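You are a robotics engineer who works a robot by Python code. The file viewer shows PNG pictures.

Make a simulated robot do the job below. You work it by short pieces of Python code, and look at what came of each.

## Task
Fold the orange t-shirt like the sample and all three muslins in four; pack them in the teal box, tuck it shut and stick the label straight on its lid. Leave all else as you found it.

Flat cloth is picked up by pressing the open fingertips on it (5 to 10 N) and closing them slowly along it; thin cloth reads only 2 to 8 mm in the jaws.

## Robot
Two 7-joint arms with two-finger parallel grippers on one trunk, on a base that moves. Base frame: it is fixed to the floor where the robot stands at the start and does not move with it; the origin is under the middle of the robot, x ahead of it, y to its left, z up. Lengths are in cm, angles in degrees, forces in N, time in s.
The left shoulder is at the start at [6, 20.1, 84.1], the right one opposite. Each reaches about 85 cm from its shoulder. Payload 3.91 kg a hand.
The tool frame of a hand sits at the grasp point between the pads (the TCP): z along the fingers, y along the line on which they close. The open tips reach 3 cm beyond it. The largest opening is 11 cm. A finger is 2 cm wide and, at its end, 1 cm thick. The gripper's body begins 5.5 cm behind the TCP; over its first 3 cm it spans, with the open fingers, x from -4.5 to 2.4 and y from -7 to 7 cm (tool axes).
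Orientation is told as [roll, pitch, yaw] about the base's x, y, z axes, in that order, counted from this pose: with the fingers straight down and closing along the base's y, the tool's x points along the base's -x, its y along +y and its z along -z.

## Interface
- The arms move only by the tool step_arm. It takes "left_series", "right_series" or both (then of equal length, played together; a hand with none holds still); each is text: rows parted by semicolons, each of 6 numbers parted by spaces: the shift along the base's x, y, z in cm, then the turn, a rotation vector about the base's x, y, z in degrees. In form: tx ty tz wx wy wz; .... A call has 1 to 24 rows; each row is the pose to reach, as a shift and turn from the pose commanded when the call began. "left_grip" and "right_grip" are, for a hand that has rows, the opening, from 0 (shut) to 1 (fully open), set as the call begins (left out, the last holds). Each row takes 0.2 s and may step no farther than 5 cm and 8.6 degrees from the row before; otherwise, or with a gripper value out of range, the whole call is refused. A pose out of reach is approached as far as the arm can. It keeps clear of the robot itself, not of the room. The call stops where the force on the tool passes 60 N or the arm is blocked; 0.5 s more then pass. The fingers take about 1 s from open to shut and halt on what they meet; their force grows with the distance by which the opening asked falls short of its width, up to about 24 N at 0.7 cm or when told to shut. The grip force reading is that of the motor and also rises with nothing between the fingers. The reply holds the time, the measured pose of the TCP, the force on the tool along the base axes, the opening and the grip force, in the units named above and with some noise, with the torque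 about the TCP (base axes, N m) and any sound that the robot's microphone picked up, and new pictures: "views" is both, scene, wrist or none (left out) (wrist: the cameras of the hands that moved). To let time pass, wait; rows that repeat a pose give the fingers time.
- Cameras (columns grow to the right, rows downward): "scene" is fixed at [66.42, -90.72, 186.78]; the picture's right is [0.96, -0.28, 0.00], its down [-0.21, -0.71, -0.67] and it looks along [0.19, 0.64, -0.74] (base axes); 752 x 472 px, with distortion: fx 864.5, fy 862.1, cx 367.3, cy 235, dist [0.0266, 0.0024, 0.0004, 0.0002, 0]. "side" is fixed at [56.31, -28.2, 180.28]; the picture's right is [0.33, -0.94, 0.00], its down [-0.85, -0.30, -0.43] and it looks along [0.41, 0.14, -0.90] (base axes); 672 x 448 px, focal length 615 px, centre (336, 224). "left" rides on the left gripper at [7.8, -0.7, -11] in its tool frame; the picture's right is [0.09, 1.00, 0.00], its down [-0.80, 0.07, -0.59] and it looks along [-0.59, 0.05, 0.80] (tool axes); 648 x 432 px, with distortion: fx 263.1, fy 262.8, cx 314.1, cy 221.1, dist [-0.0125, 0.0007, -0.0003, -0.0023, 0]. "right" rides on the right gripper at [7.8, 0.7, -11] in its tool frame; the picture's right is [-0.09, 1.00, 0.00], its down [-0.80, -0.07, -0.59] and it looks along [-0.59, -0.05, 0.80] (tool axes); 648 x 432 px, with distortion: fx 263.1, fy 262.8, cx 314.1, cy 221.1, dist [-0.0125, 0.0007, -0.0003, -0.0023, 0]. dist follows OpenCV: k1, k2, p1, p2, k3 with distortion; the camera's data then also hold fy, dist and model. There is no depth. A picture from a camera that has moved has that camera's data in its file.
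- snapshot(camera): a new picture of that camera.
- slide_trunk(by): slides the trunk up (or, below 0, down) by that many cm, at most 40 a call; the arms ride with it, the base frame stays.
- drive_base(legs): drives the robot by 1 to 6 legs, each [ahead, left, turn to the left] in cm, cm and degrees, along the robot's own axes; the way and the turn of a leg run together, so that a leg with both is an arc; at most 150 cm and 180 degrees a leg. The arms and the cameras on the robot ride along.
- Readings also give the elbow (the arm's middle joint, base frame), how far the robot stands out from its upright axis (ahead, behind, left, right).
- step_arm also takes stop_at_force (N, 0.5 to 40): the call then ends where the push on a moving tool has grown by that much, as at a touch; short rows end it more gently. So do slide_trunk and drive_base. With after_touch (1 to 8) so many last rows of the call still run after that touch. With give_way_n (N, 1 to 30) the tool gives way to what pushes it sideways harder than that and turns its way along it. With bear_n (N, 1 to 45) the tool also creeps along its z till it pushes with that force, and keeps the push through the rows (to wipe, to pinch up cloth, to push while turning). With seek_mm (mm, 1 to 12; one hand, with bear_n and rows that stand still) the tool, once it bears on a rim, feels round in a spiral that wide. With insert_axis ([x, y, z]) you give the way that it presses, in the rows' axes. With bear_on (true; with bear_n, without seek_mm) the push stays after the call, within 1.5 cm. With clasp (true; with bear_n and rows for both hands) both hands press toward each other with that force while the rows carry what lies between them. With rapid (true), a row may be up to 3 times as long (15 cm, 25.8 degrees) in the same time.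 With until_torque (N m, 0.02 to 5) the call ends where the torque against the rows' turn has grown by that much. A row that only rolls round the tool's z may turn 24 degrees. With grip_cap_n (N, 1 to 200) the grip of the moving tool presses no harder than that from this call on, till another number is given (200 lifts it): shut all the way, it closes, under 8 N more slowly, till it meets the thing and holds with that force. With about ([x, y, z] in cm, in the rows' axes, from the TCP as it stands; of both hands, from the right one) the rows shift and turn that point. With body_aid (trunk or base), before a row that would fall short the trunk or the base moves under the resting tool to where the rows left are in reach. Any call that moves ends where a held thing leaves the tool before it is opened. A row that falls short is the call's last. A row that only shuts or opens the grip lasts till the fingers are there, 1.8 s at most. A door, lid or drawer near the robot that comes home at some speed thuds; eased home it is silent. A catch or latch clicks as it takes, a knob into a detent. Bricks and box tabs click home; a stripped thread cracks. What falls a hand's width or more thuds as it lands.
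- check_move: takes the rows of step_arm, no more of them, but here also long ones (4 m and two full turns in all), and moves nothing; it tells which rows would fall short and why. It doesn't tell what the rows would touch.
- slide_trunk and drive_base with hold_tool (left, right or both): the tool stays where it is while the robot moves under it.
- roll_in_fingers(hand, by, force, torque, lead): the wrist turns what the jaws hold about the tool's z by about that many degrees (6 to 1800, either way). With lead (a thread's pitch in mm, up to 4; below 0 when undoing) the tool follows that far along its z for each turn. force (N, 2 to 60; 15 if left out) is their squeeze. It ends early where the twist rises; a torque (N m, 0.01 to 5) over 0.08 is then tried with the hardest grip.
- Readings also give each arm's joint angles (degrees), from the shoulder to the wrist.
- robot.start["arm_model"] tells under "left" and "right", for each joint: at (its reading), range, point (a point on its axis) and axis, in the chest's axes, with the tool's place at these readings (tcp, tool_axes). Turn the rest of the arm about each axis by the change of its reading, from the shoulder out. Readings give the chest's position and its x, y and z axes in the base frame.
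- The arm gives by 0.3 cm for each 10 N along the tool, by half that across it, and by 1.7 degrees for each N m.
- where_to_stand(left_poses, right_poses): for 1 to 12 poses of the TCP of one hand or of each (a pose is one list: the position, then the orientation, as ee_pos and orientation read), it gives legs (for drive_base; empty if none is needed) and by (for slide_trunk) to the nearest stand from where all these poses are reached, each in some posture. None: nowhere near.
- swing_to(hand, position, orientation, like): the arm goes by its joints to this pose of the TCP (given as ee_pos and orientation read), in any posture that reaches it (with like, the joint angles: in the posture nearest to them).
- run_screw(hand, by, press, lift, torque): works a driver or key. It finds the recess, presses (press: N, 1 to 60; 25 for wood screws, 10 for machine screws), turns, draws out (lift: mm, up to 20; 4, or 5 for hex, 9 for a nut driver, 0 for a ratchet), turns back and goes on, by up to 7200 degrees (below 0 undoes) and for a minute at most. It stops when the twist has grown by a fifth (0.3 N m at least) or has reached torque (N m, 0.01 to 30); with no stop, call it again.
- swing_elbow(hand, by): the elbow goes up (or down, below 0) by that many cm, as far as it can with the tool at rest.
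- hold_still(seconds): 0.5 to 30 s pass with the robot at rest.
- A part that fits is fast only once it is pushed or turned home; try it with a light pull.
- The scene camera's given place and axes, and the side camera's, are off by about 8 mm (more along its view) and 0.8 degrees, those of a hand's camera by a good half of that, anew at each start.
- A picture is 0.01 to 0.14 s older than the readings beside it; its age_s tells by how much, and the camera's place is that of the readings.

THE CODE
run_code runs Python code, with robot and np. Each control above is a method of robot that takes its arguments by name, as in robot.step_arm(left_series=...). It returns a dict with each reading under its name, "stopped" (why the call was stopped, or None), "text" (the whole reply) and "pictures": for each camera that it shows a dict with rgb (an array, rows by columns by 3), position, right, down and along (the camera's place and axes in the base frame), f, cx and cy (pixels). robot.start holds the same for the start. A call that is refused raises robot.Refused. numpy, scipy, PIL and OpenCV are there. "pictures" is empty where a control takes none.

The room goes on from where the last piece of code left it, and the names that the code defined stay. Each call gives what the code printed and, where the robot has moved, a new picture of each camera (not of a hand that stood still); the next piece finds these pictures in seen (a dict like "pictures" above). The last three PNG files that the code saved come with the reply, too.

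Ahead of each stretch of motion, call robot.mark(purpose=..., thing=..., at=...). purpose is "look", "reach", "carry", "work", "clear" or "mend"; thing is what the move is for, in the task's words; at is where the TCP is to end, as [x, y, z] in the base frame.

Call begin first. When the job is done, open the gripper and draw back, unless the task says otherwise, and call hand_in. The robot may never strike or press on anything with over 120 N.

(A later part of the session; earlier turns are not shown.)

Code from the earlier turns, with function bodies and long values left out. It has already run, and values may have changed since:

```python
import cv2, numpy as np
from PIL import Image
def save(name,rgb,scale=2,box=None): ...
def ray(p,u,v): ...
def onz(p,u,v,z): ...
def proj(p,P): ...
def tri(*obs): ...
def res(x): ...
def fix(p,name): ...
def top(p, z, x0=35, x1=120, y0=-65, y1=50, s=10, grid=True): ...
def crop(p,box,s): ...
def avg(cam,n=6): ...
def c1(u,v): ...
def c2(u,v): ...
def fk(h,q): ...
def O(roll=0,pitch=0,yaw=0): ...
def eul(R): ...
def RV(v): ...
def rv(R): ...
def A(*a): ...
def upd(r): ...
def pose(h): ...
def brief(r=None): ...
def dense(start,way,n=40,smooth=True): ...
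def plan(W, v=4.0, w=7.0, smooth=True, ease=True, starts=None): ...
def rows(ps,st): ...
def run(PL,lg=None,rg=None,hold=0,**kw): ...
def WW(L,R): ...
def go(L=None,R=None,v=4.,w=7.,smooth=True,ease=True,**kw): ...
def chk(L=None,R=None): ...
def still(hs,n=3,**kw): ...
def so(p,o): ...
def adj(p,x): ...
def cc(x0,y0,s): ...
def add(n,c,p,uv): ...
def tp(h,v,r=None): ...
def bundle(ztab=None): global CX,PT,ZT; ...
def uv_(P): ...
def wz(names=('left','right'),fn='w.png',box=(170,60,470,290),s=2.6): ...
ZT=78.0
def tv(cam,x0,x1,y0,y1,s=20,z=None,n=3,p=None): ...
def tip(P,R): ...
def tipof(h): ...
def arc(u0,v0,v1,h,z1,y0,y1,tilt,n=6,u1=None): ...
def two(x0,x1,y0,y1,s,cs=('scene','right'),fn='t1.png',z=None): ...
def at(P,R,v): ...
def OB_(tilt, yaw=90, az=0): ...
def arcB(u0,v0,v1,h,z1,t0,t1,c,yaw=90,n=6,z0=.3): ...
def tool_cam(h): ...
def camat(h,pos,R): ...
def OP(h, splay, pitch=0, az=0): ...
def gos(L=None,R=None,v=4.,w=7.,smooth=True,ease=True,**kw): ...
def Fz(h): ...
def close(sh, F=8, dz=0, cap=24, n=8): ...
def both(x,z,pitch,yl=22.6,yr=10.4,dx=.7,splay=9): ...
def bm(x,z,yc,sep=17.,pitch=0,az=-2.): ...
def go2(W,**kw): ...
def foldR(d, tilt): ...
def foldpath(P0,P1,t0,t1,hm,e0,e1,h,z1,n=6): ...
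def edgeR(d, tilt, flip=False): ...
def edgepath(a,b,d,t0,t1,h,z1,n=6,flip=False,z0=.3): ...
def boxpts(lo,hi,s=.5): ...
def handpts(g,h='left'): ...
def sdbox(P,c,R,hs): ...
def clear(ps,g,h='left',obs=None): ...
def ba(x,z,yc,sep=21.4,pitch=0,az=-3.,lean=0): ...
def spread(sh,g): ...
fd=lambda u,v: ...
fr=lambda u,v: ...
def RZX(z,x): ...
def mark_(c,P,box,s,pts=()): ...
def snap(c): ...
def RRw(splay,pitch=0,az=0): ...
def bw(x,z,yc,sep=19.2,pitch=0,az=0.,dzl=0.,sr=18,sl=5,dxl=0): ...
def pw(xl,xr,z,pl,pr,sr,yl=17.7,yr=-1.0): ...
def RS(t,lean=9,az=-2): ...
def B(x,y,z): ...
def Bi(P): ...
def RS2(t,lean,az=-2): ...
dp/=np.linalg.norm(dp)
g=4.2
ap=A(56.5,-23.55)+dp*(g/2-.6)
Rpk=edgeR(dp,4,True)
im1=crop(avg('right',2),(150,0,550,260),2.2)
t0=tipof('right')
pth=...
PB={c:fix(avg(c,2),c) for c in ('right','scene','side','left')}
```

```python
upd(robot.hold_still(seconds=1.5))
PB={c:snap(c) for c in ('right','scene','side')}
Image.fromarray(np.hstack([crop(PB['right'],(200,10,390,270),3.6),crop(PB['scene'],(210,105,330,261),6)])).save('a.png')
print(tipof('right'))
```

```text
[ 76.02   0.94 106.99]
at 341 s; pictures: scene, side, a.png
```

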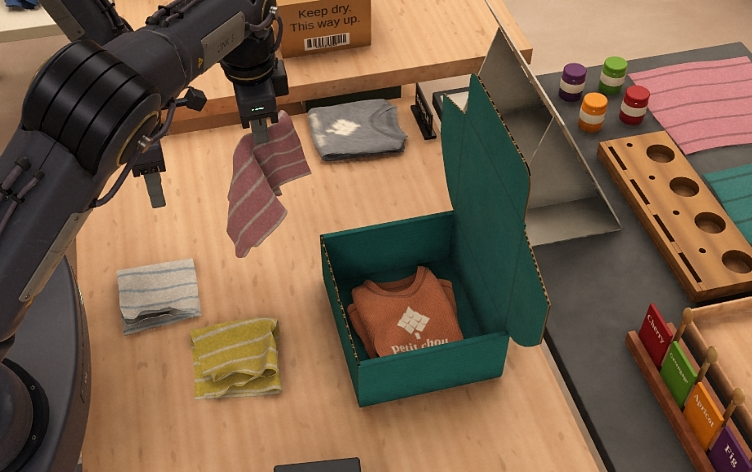

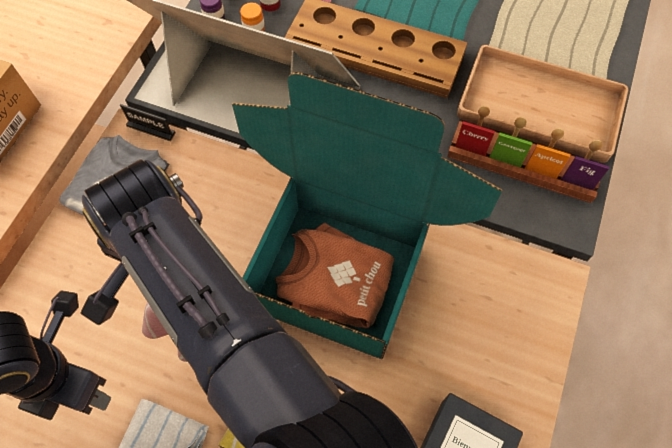

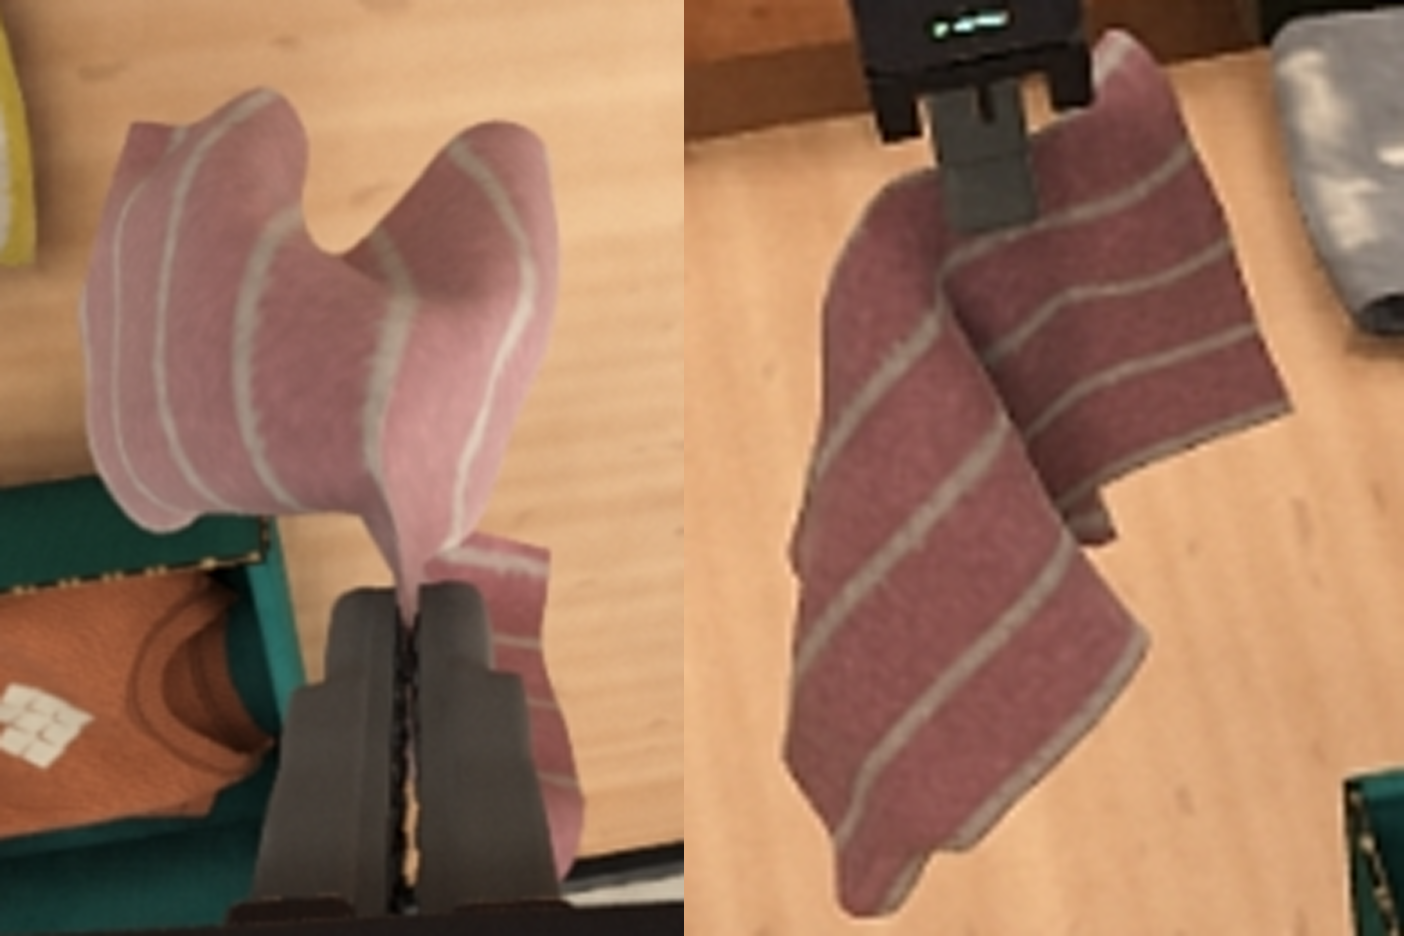

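```python
def RT(splay,pitch=0,az=0): return RV((0,0,az))@RV((0,pitch,0))@RV((splay,0,0))@O(yaw=-90)
Rl=OP('left',62)
L=[tip((62,19,ZT+16),OP('left',25,0,-50)),tip((70,24,ZT+18),Rl)]
R=[tip((73,1,ZT+30),RV((0,0,-45))@RS(8,0,0)),tip((70,2,ZT+31),RT(8))]
robot.mark(purpose='mend',thing='pink muslin, take its middle fold',at=[70,12,95])
gos(L=L,R=R,v=3,w=6,lg=5.5,hold=5);brief()
PB={c:snap(c) for c in ('right','scene','side','left')}
Image.fromarray(np.hstack([crop(PB['right'],(200,10,400,270),3),crop(PB['left'],(220,40,420,300),3),crop(PB['scene'],(170,105,290,261),5)])).save('a.png')
```

```text
t 346.6 stopped: None
  l [70.01, 26.53, 97.4] [0.3, -62.1, -90.4] F [-1.1, -1.9, -0.4] gap 5.5 gf 0.1 elb [47.1, 34.7, 126.2]
  r [69.99, 1.62, 111.92] [-0.1, 7.9, -89.9] F [0.1, -0.4, -0.5] gap 0.2 gf 23.4 elb [52.3, -25.3, 142.3]
  > left joints allow a turn about the tool's z of: [80.0, -340.0]
  > right joints allow a turn about the tool's z of: [70.0, -350.0]
at 347 s; pictures: scene, right, left, side, a.png
```

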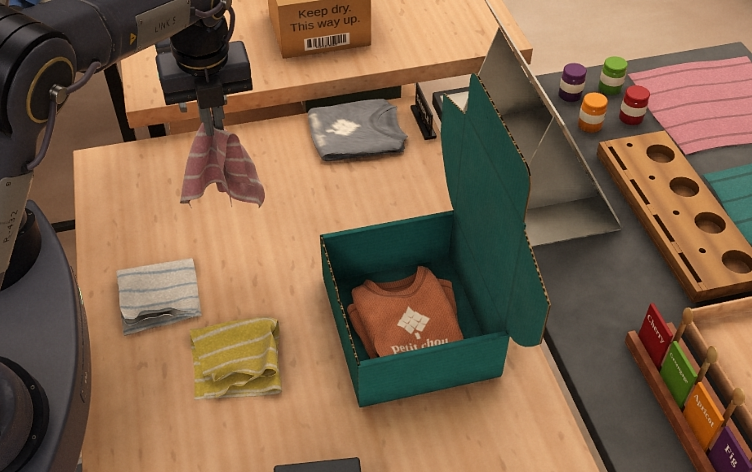

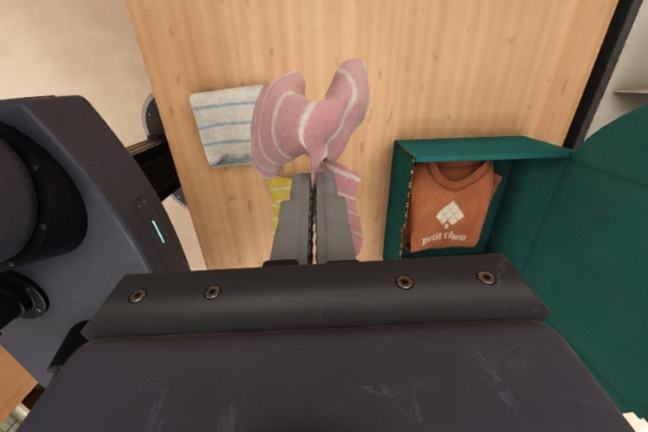

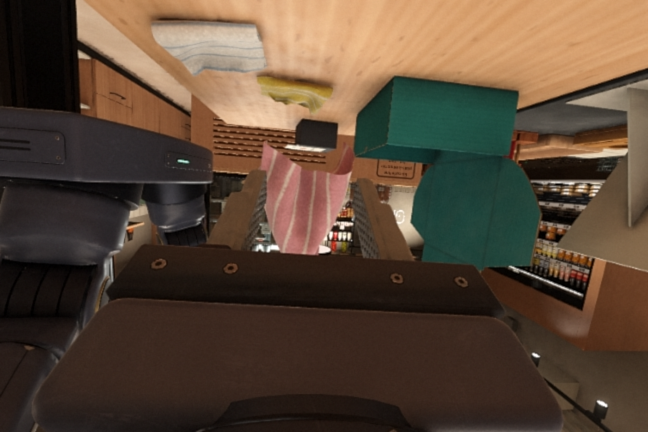

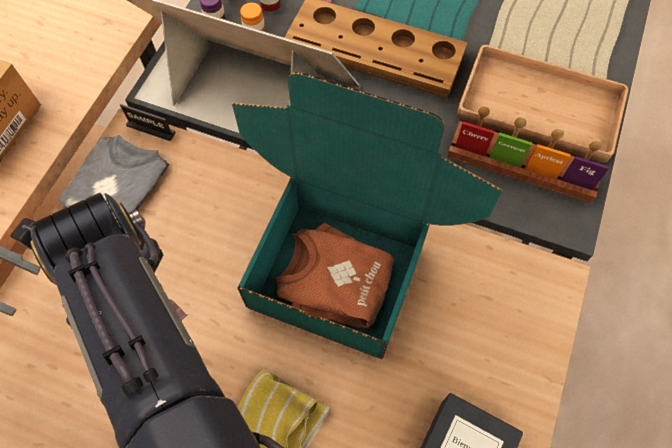

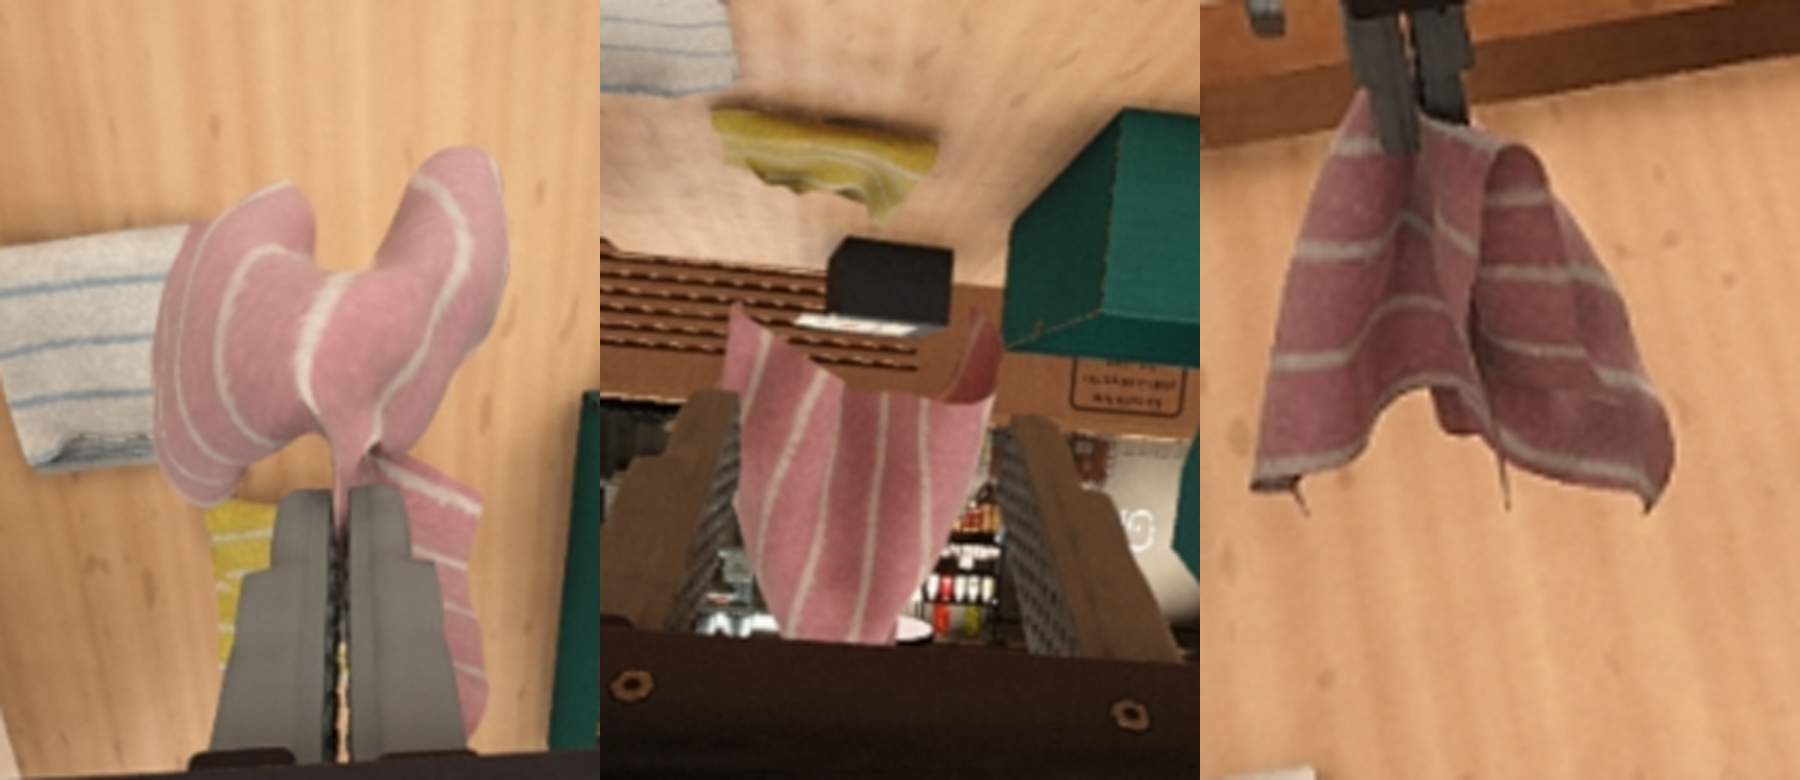

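```python
PB={c:fix(avg(c,3),c) for c in ('right','scene','left')}
Image.fromarray(np.hstack([crop(PB['right'],(240,50,380,190),6.5),crop(PB['left'],(250,125,370,265),6.5)])).save('a.png')
Image.fromarray(crop(PB['scene'],(170,110,280,215),9)).save('b.png')
```

```text
at 347 s; pictures: a.png, b.png
```

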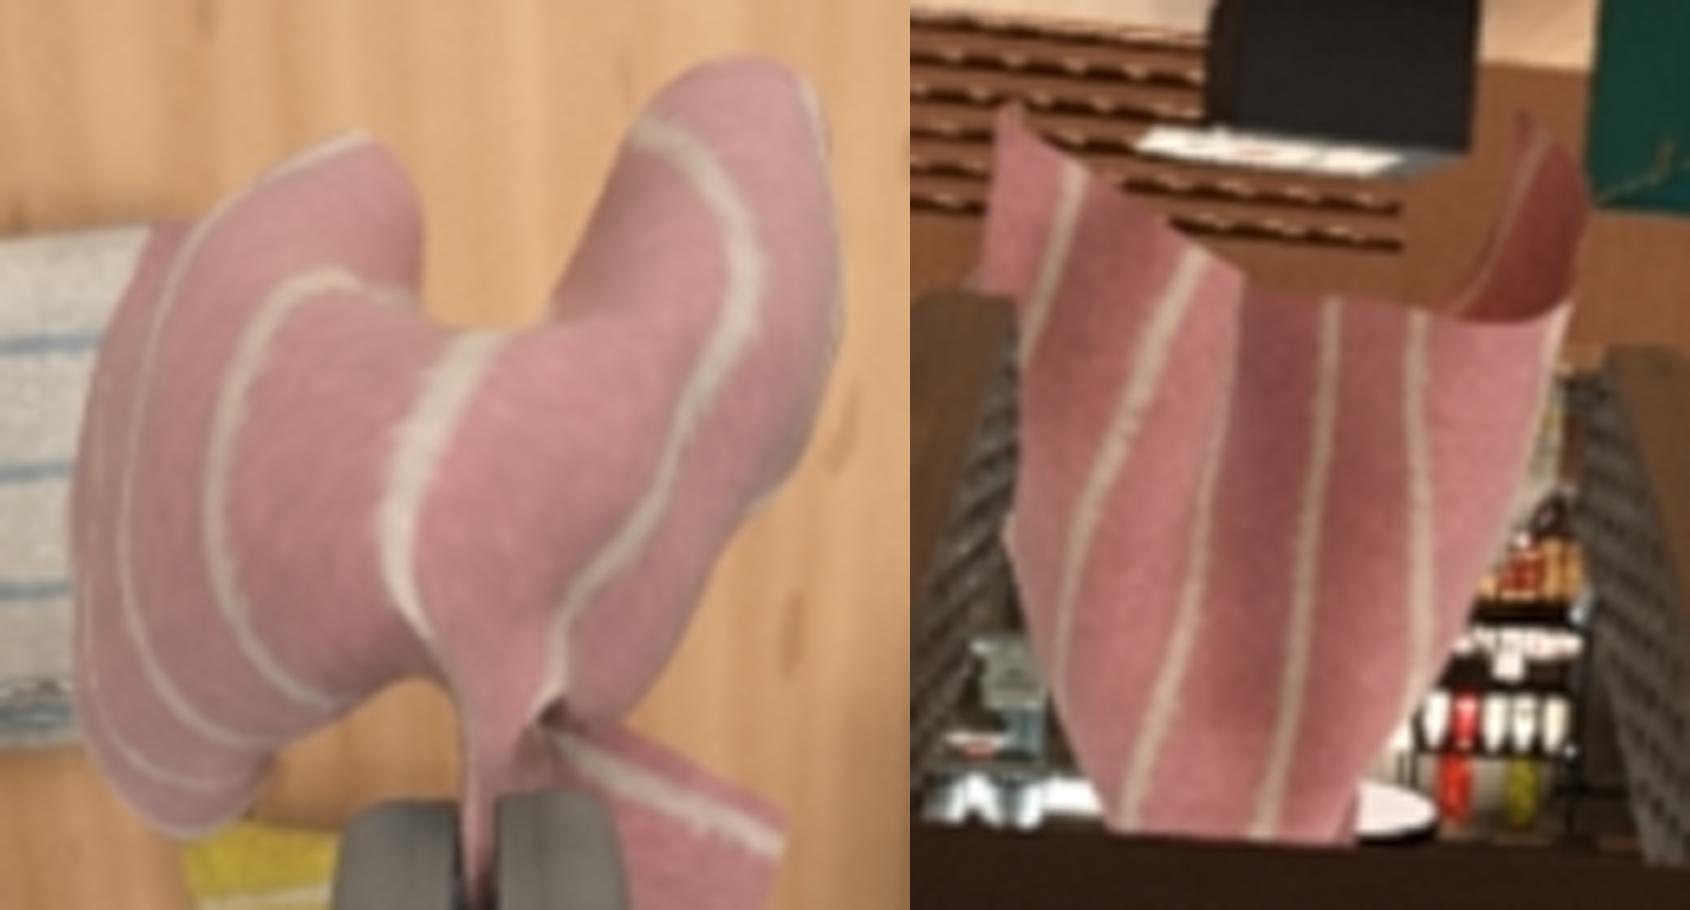

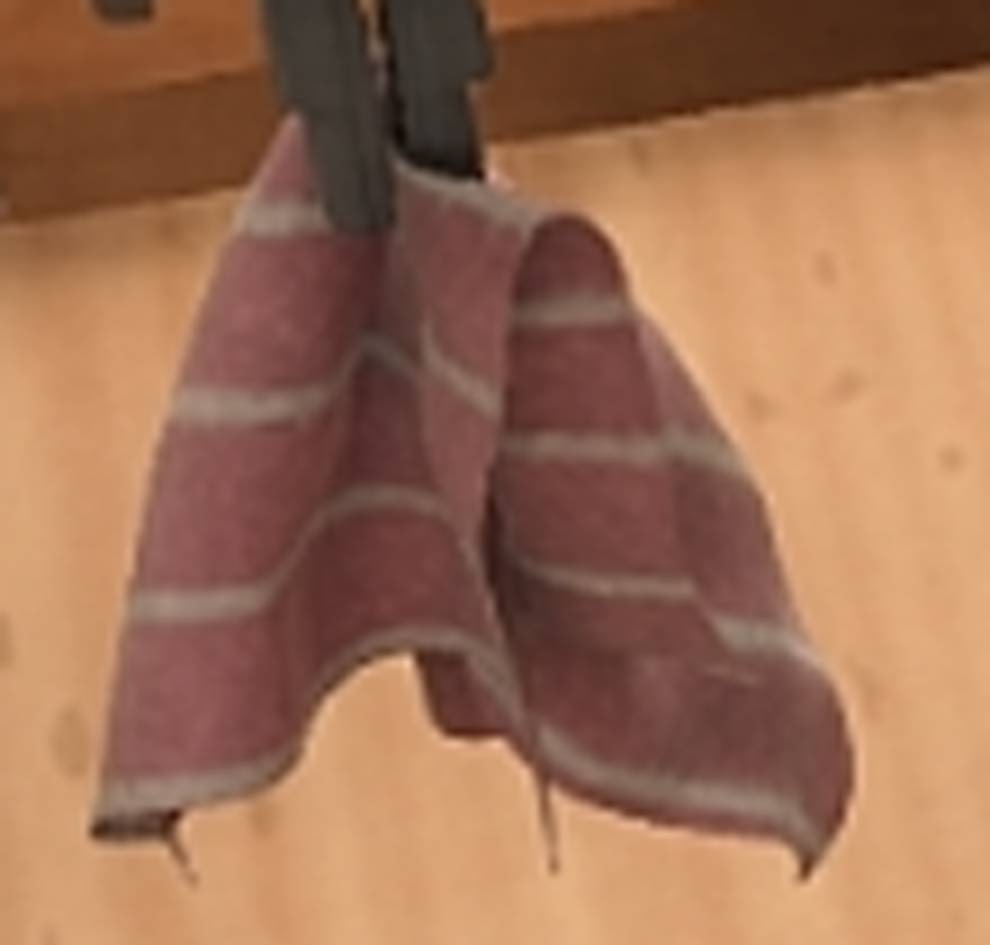

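```python
R=[tip((71,12,ZT+30),RT(20)),tip((72,22,ZT+25.5),RT(28)),tip((72,20,ZT+20.5),RT(28)),tip((72,15,ZT+16),RT(28)),tip((72,9,ZT+12),RT(28)),tip((72,6,ZT+10.5),RT(28))]
L=[tip((70,32,ZT+22),OP('left',52)),tip((70,39,ZT+24),OP('left',42)),tip((70.5,38,ZT+22),OP('left',36)),tip((71,34,ZT+19),OP('left',28)),tip((71.5,28,ZT+15),OP('left',20)),tip((72,23,ZT+11),OP('left',14))]
robot.mark(purpose='mend',thing='pink muslin, trail it on the table',at=[72,4.6,91])
gos(L=L,R=R,v=2.8,w=6,lg=4.4,hold=1);brief()
Image.fromarray(np.hstack([tv(c,58,86,-4,30,s=18,z=ZT+.3,p=avg(c,2)) for c in ('left','right','scene')])).save('t1.png')
```

```text
t 351.0 stopped: None
  l [72.01, 23.74, 91.84] [0.3, -14.1, -90.1] F [-0.5, -0.8, -0.4] gap 4.4 gf 0.0 elb [50.7, 27.5, 134.9]
  r [71.97, 4.6, 91.07] [0.0, 27.9, -89.9] F [0.2, -0.3, -0.4] gap 0.2 gf 24.4 elb [62.7, -24.4, 132.1]
  > left joints allow a turn about the tool's z of: [90.0, -340.0]
  > right joints allow a turn about the tool's z of: [90.0, -340.0]
at 351 s; pictures: scene, right, left, side, t1.png
```

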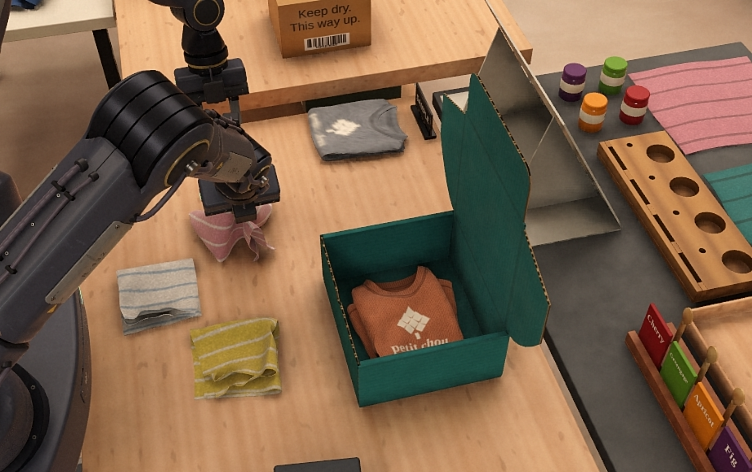

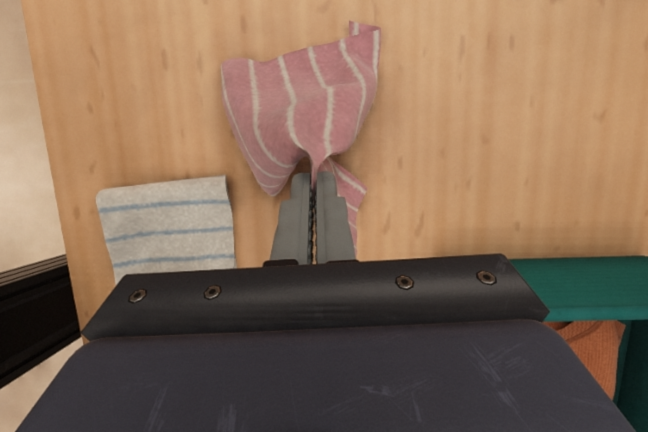

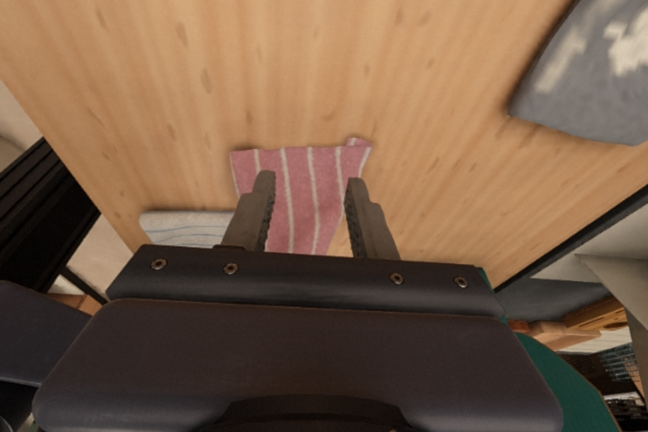

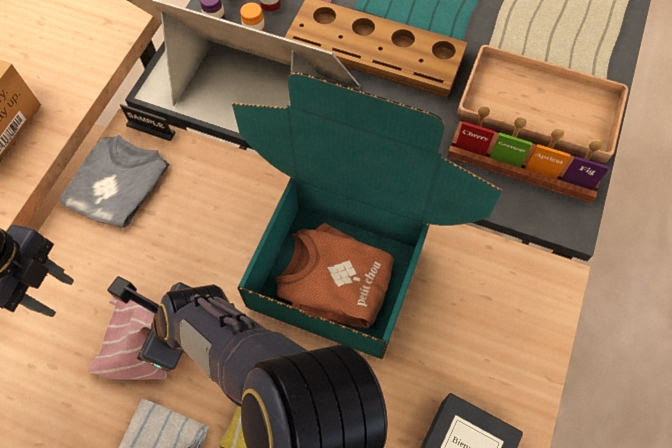

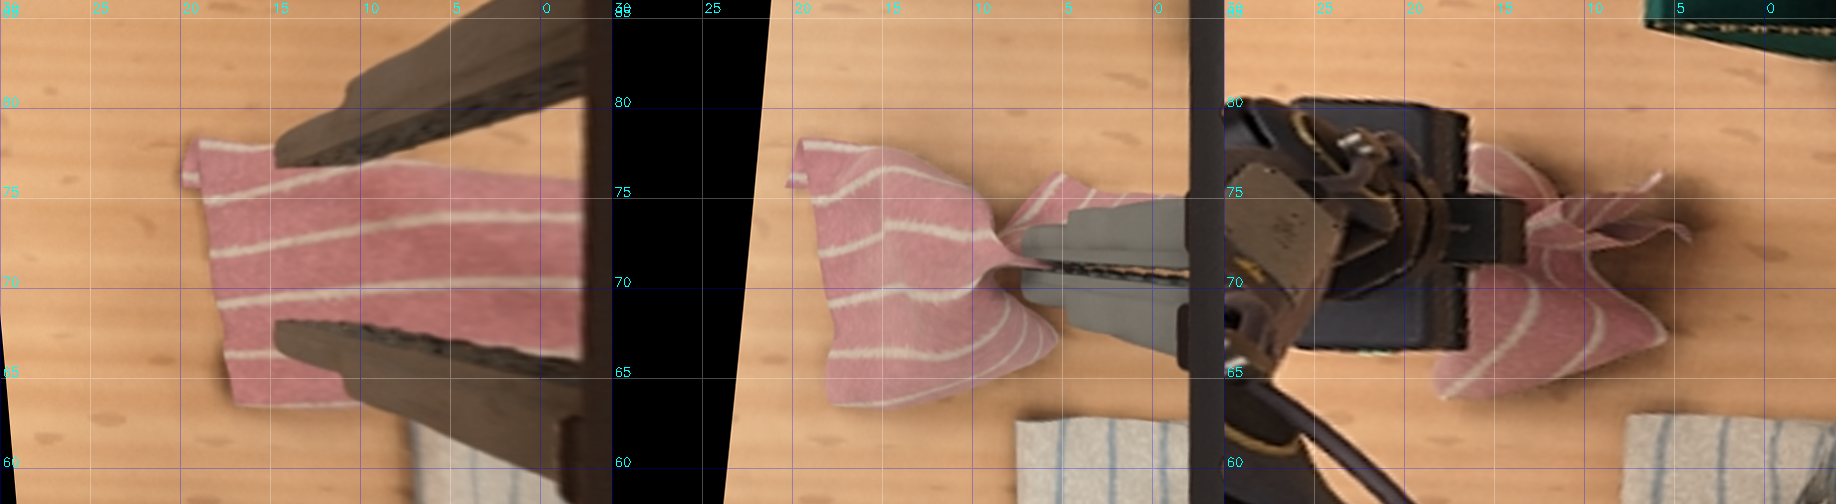

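```python
Rl=OP('left',8,0,6);ap=A(69.95,15.9)
robot.mark(purpose='mend',thing='pink muslin, pinch its middle stripe',at=[70,16.3,81])
gos(L=[tip((*ap,ZT+3),Rl),tip((*ap,ZT+.8),Rl)],v=3)
go(L=[tip((*ap,ZT+.2),Rl)],hold=1);brief()
im1=crop(avg('left',2),(170,80,470,260),2.8)
if Fz('left')<2.5: go(L=[tip((*ap,ZT+.05),Rl)],hold=1);print(Fz('left'))
close({'left':A(-1.5,-.15)},F=6.5);brief()
Image.fromarray(np.hstack([im1,crop(avg('left',2),(170,80,470,260),2.8)])).save('a.png')
```

```text
t 353.5 stopped: None
  l [69.92, 16.33, 81.27] [0.0, -7.9, -83.9] F [-1.0, -0.7, 5.3] gap 4.41 gf 0.3 elb [59.1, 23.3, 130.8]
  r [71.97, 4.61, 91.08] [0.0, 27.9, -89.9] F [0.3, -0.1, -0.5] gap 0.2 gf 23.9 elb [62.7, -24.4, 132.1]
  > left joints allow a turn about the tool's z of: [120.0, -340.0]
t 355.2 stopped: None
  l [68.6, 16.21, 81.27] [0.2, -8.2, -83.9] F [0.6, -0.8, 5.0] gap 0.45 gf 3.0 elb [58.8, 23.4, 131.2]
  r [71.98, 4.61, 91.07] [0.0, 27.9, -89.9] F [0.3, -0.1, -0.7] gap 0.2 gf 24.4 elb [62.7, -24.4, 132.1]
  > left joints allow a turn about the tool's z of: [120.0, -340.0]
at 355 s; pictures: scene, left, side, a.png
```

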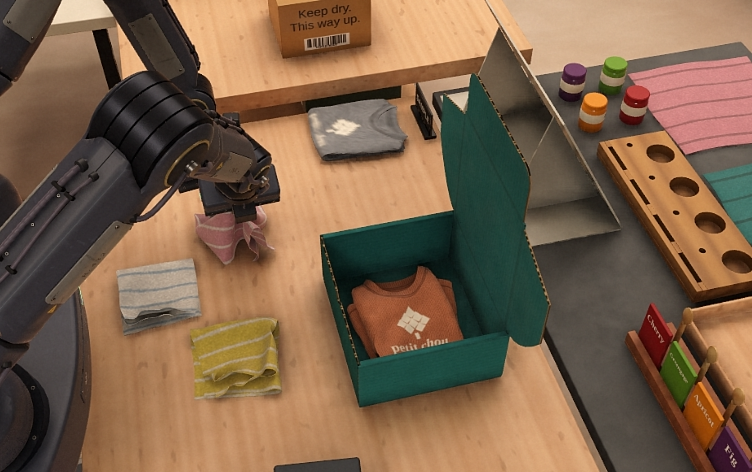

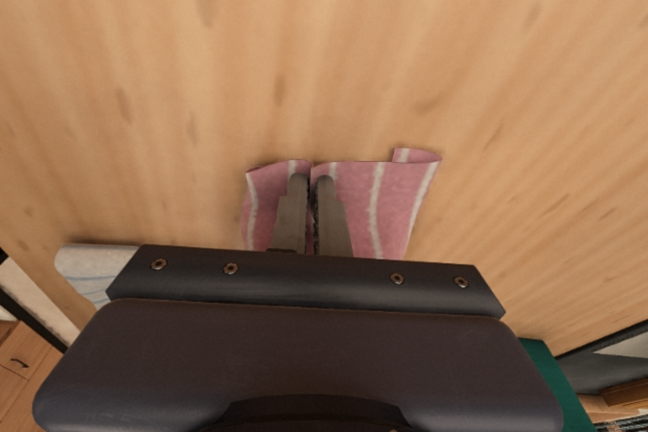

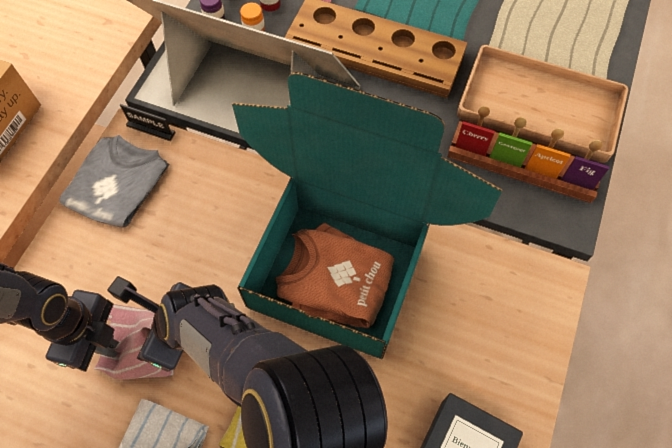

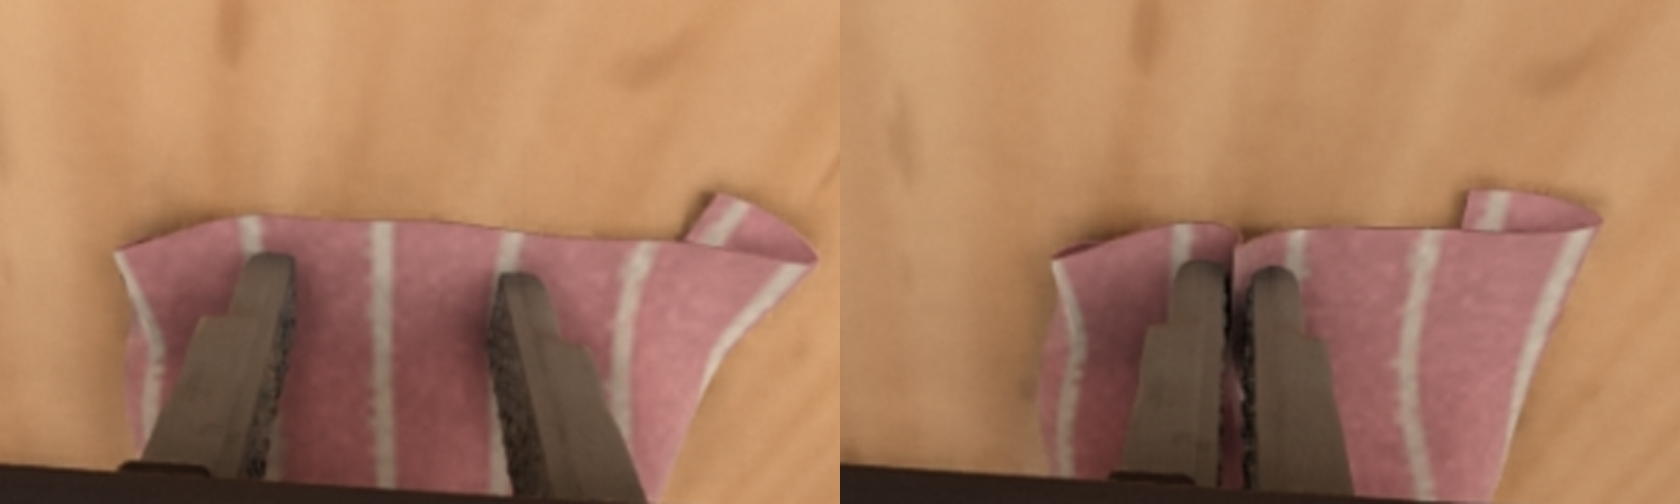

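```python
tl=tipof('left');tr=tipof('right')
robot.mark(purpose='mend',thing='pink muslin, lift it by its middle fold',at=[72,21,100])
gos(L=[tip(tl+A(.3,.8,3.5),Rl)],R=[tip(tr+A(0,0,1),RT(28))],v=2,hold=1,grip_cap_n=200);brief()
Image.fromarray(np.hstack([crop(avg('left',2),(200,80,440,260),3.6),crop(avg('right',2),(200,20,440,200),3.6)])).save('a.png')
```

```text
t 356.6 stopped: None
  l [68.73, 16.98, 84.6] [0.1, -7.8, -84.3] F [-0.4, -0.7, -0.4] gap 0.2 gf 23.8 elb [56.5, 23.6, 133.7]
  r [71.97, 4.57, 92.14] [0.0, 27.9, -89.9] F [0.4, -0.6, -0.3] gap 0.2 gf 23.9 elb [62.3, -24.71, 132.8]
  > left joints allow a turn about the tool's z of: [120.0, -340.0]
  > right joints allow a turn about the tool's z of: [90.0, -340.0]
at 357 s; pictures: scene, right, left, side, a.png
```

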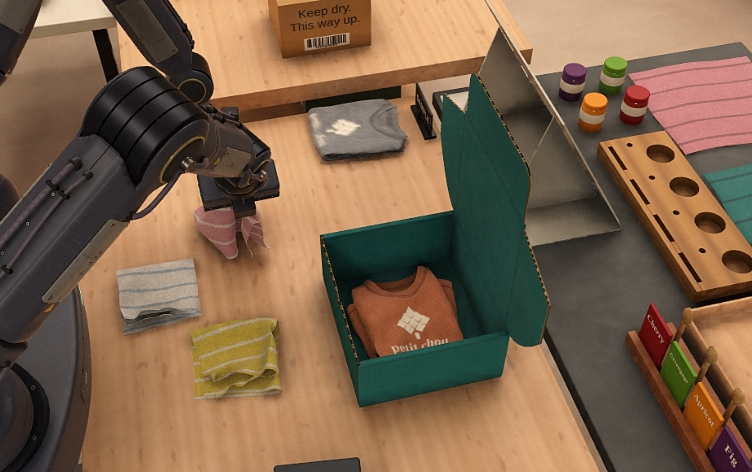

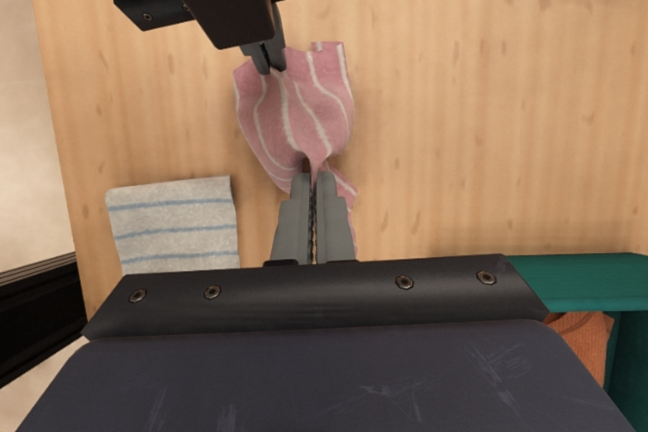

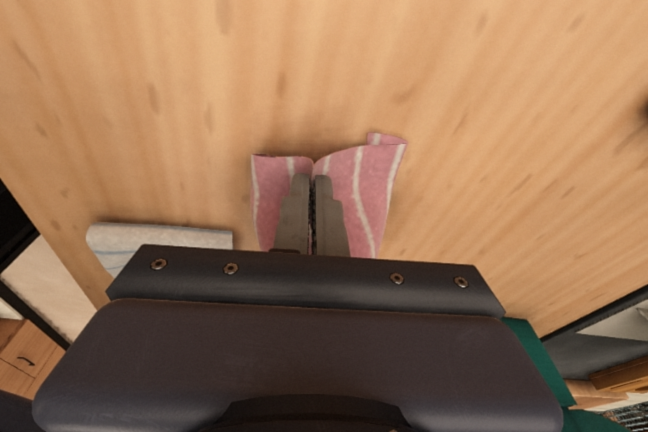

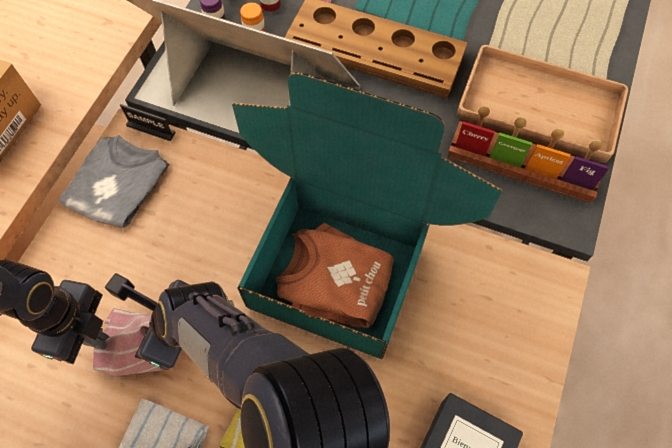

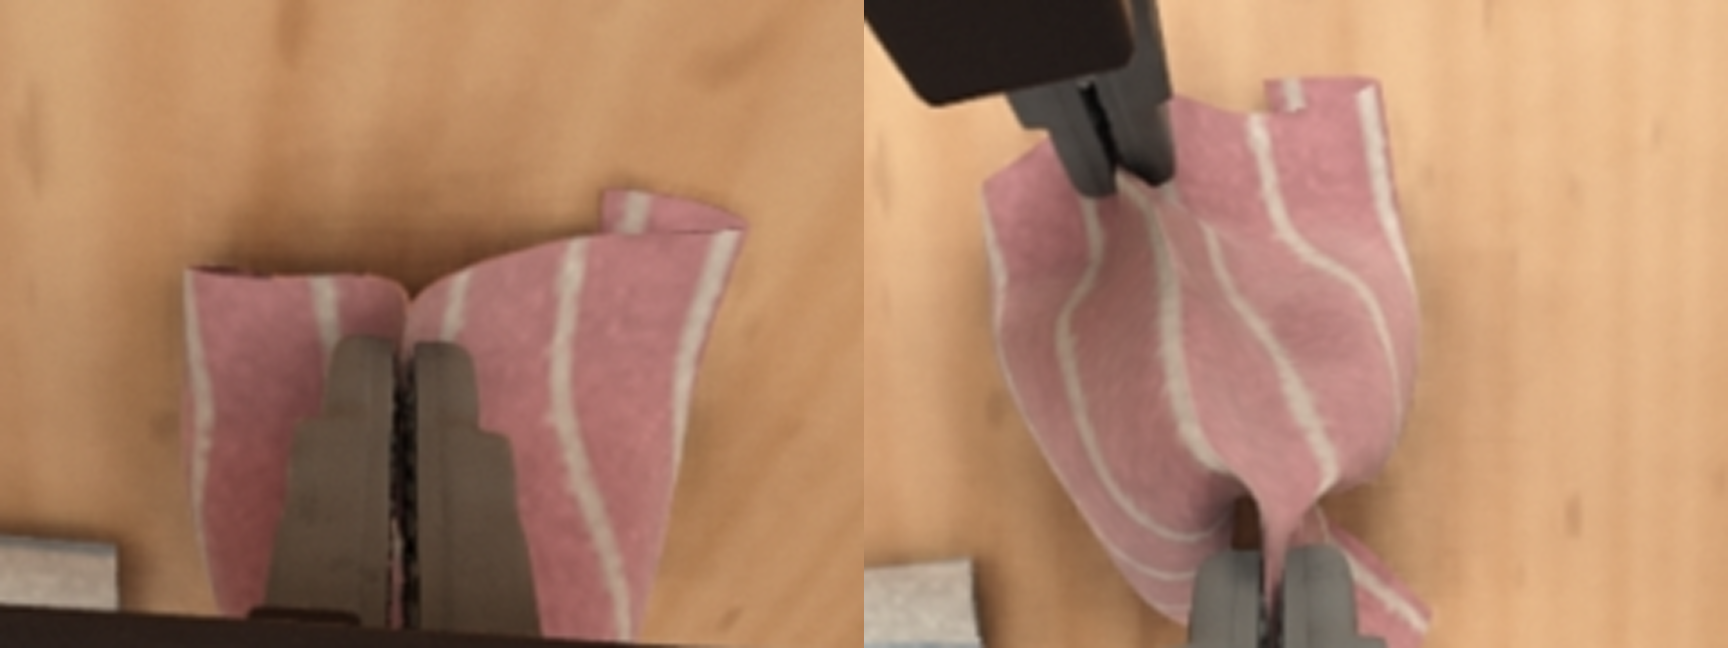

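```python
def bt(x,z,yr=15.3,sep=15.6,pitch=0,sl=8,sr=13,dxl=0): return tip((x+dxl,yr+sep,ZT+z),OP('left',sl,pitch)),tip((x,yr,ZT+z),RT(sr,pitch))
W=[(tip((71.5,21.5,ZT+10),OP('left',8,-3,3)),tip((73.5,8.5,ZT+14.5),RT(22,-3))),(tip((76,27.5,ZT+15.5),OP('left',8,-10)),tip((76.5,12.5,ZT+16.5),RT(16,-10))),bt(80,16,pitch=-16)]
go2(W,v=2.8,w=6,hold=3);brief()
PB={c:snap(c) for c in ('right','scene','side','left')}
Image.fromarray(np.hstack([crop(PB['right'],(200,0,420,240),2.8),crop(PB['left'],(220,40,420,280),2.8),crop(PB['scene'],(200,90,340,258),4)])).save('a.png')
```

```text
t 359.3 stopped: None
  l [79.2, 31.35, 96.78] [16.1, -7.7, -92.1] F [-0.5, -1.4, -0.3] gap 0.2 gf 24.2 elb [49.0, 28.4, 135.1]
  r [79.17, 14.61, 96.66] [16.7, 12.8, -86.4] F [0.3, 0.1, -0.4] gap 0.2 gf 23.6 elb [55.8, -12.3, 129.5]
  > left joints allow a turn about the tool's z of: [80.0, -340.0]
  > right joints allow a turn about the tool's z of: [50.0, -340.0]
at 361 s; pictures: scene, right, left, side, a.png
```

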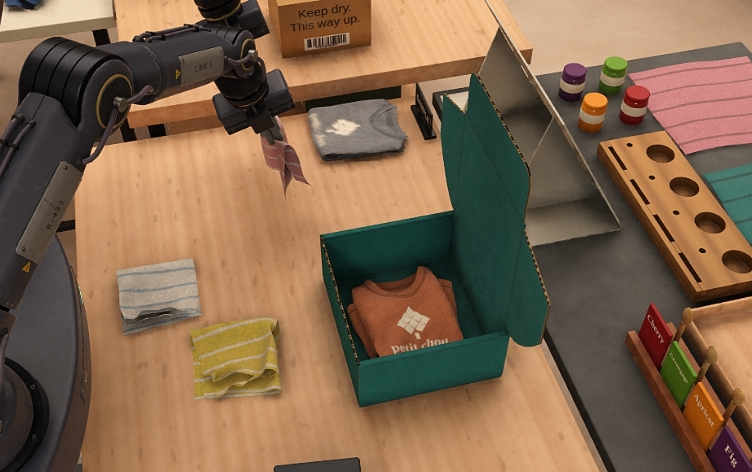

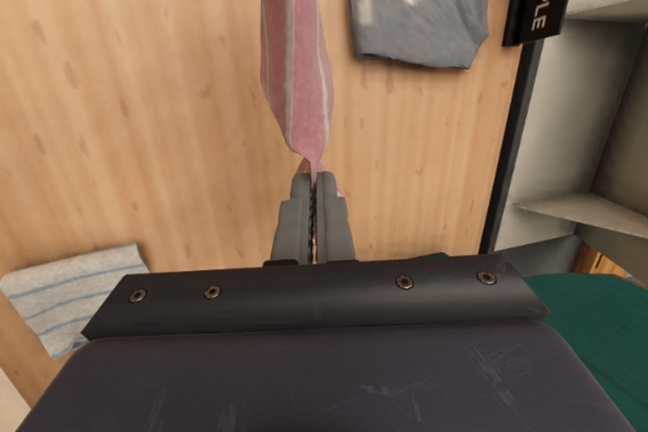

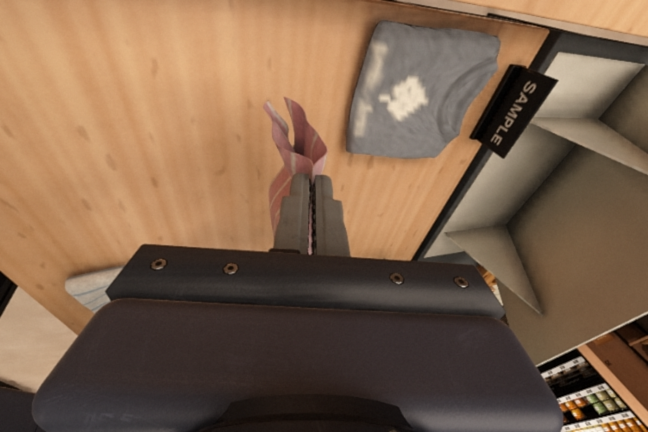

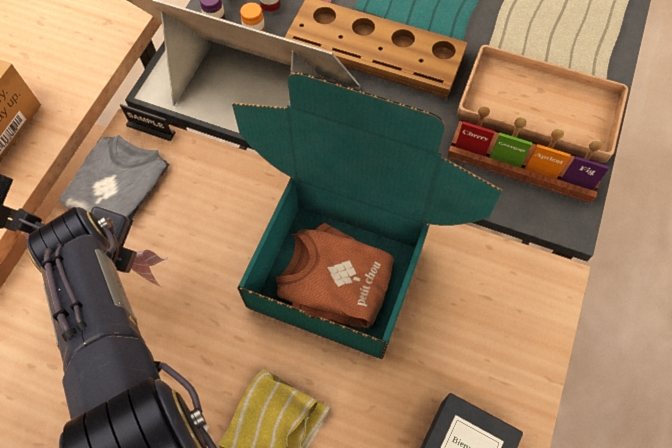

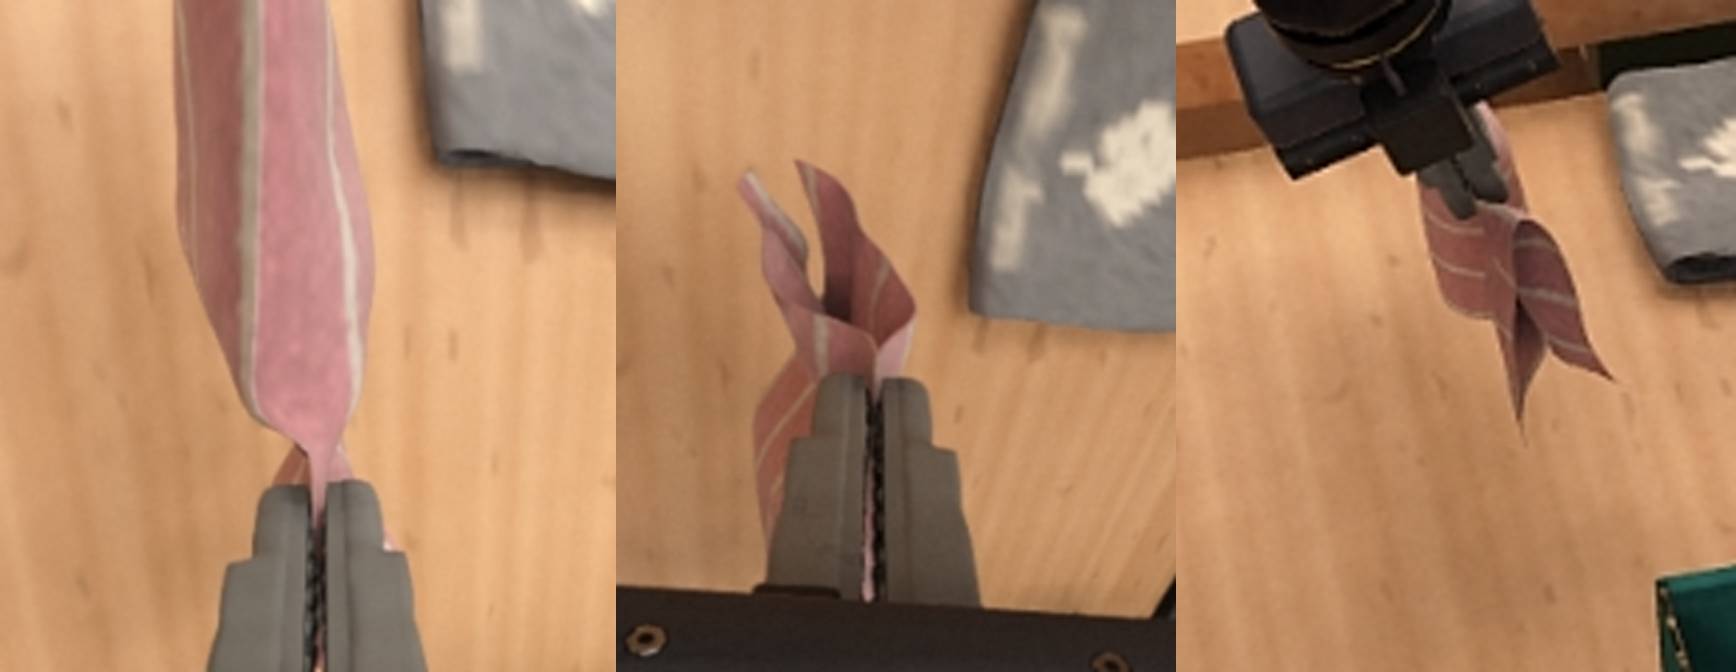

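```python
k3=dict(sep=15.4)
W=[bt(83.5,13,pitch=-24,**k3),bt(82.5,11.4,pitch=-25,**k3),bt(79.5,10,pitch=-26,**k3),bt(75.5,8.4,pitch=-27,**k3),bt(71.8,6.0,pitch=-28,**k3),bt(68.5,3.2,pitch=-30,**k3),bt(66.5,1.5,pitch=-31,**k3)]
robot.mark(purpose='work',thing='pink muslin, first fold',at=list(W[-1][0][0].round(1)))
go2(W,v=2.0,w=6,hold=1);brief()
Image.fromarray(np.hstack([tv(c,58,86,5,38,s=18,z=ZT+.5,p=avg(c,2)) for c in ('left','right','side')])).save('t1.png')
```

```text
NOT RUN: left hand would fall short: row 13 (row 13: the arm would meet the other arm; short by 1.1 cm and 0.0 degrees; another posture of the arm reaches the last pose; with body_aid the robot looks for a place from which the rows are in reach)
right hand would fall short: row 13 (row 13: the arm would meet the other arm; short by 1.1 cm and 0.0 degrees; another posture of the arm reaches the last pose; with body_aid the robot looks for a place from which the rows are in reach)
Traceback (most recent call last):
  File "code132", line 4, in <module>
    go2(W,v=2.0,w=6,hold=1);brief()
    ~~~^^^^^^^^^^^^^^^^^^^^
  File "code40", line 5, in go2
    def go2(W,**kw): return gos([w[0] for w in W],[w[1] for w in W],**kw)
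                            ~~~^^^^^^^^^^^^^^^^^^^^^^^^^^^^^^^^^^^^^^^^^^
  File "code28", line 7, in gos
    print('NOT RUN:',r['text']);raise RuntimeError('reach')
                                ^^^^^^^^^^^^^^^^^^^^^^^^^^^
RuntimeError: reach
at 361 s; pictures: scene, side
```

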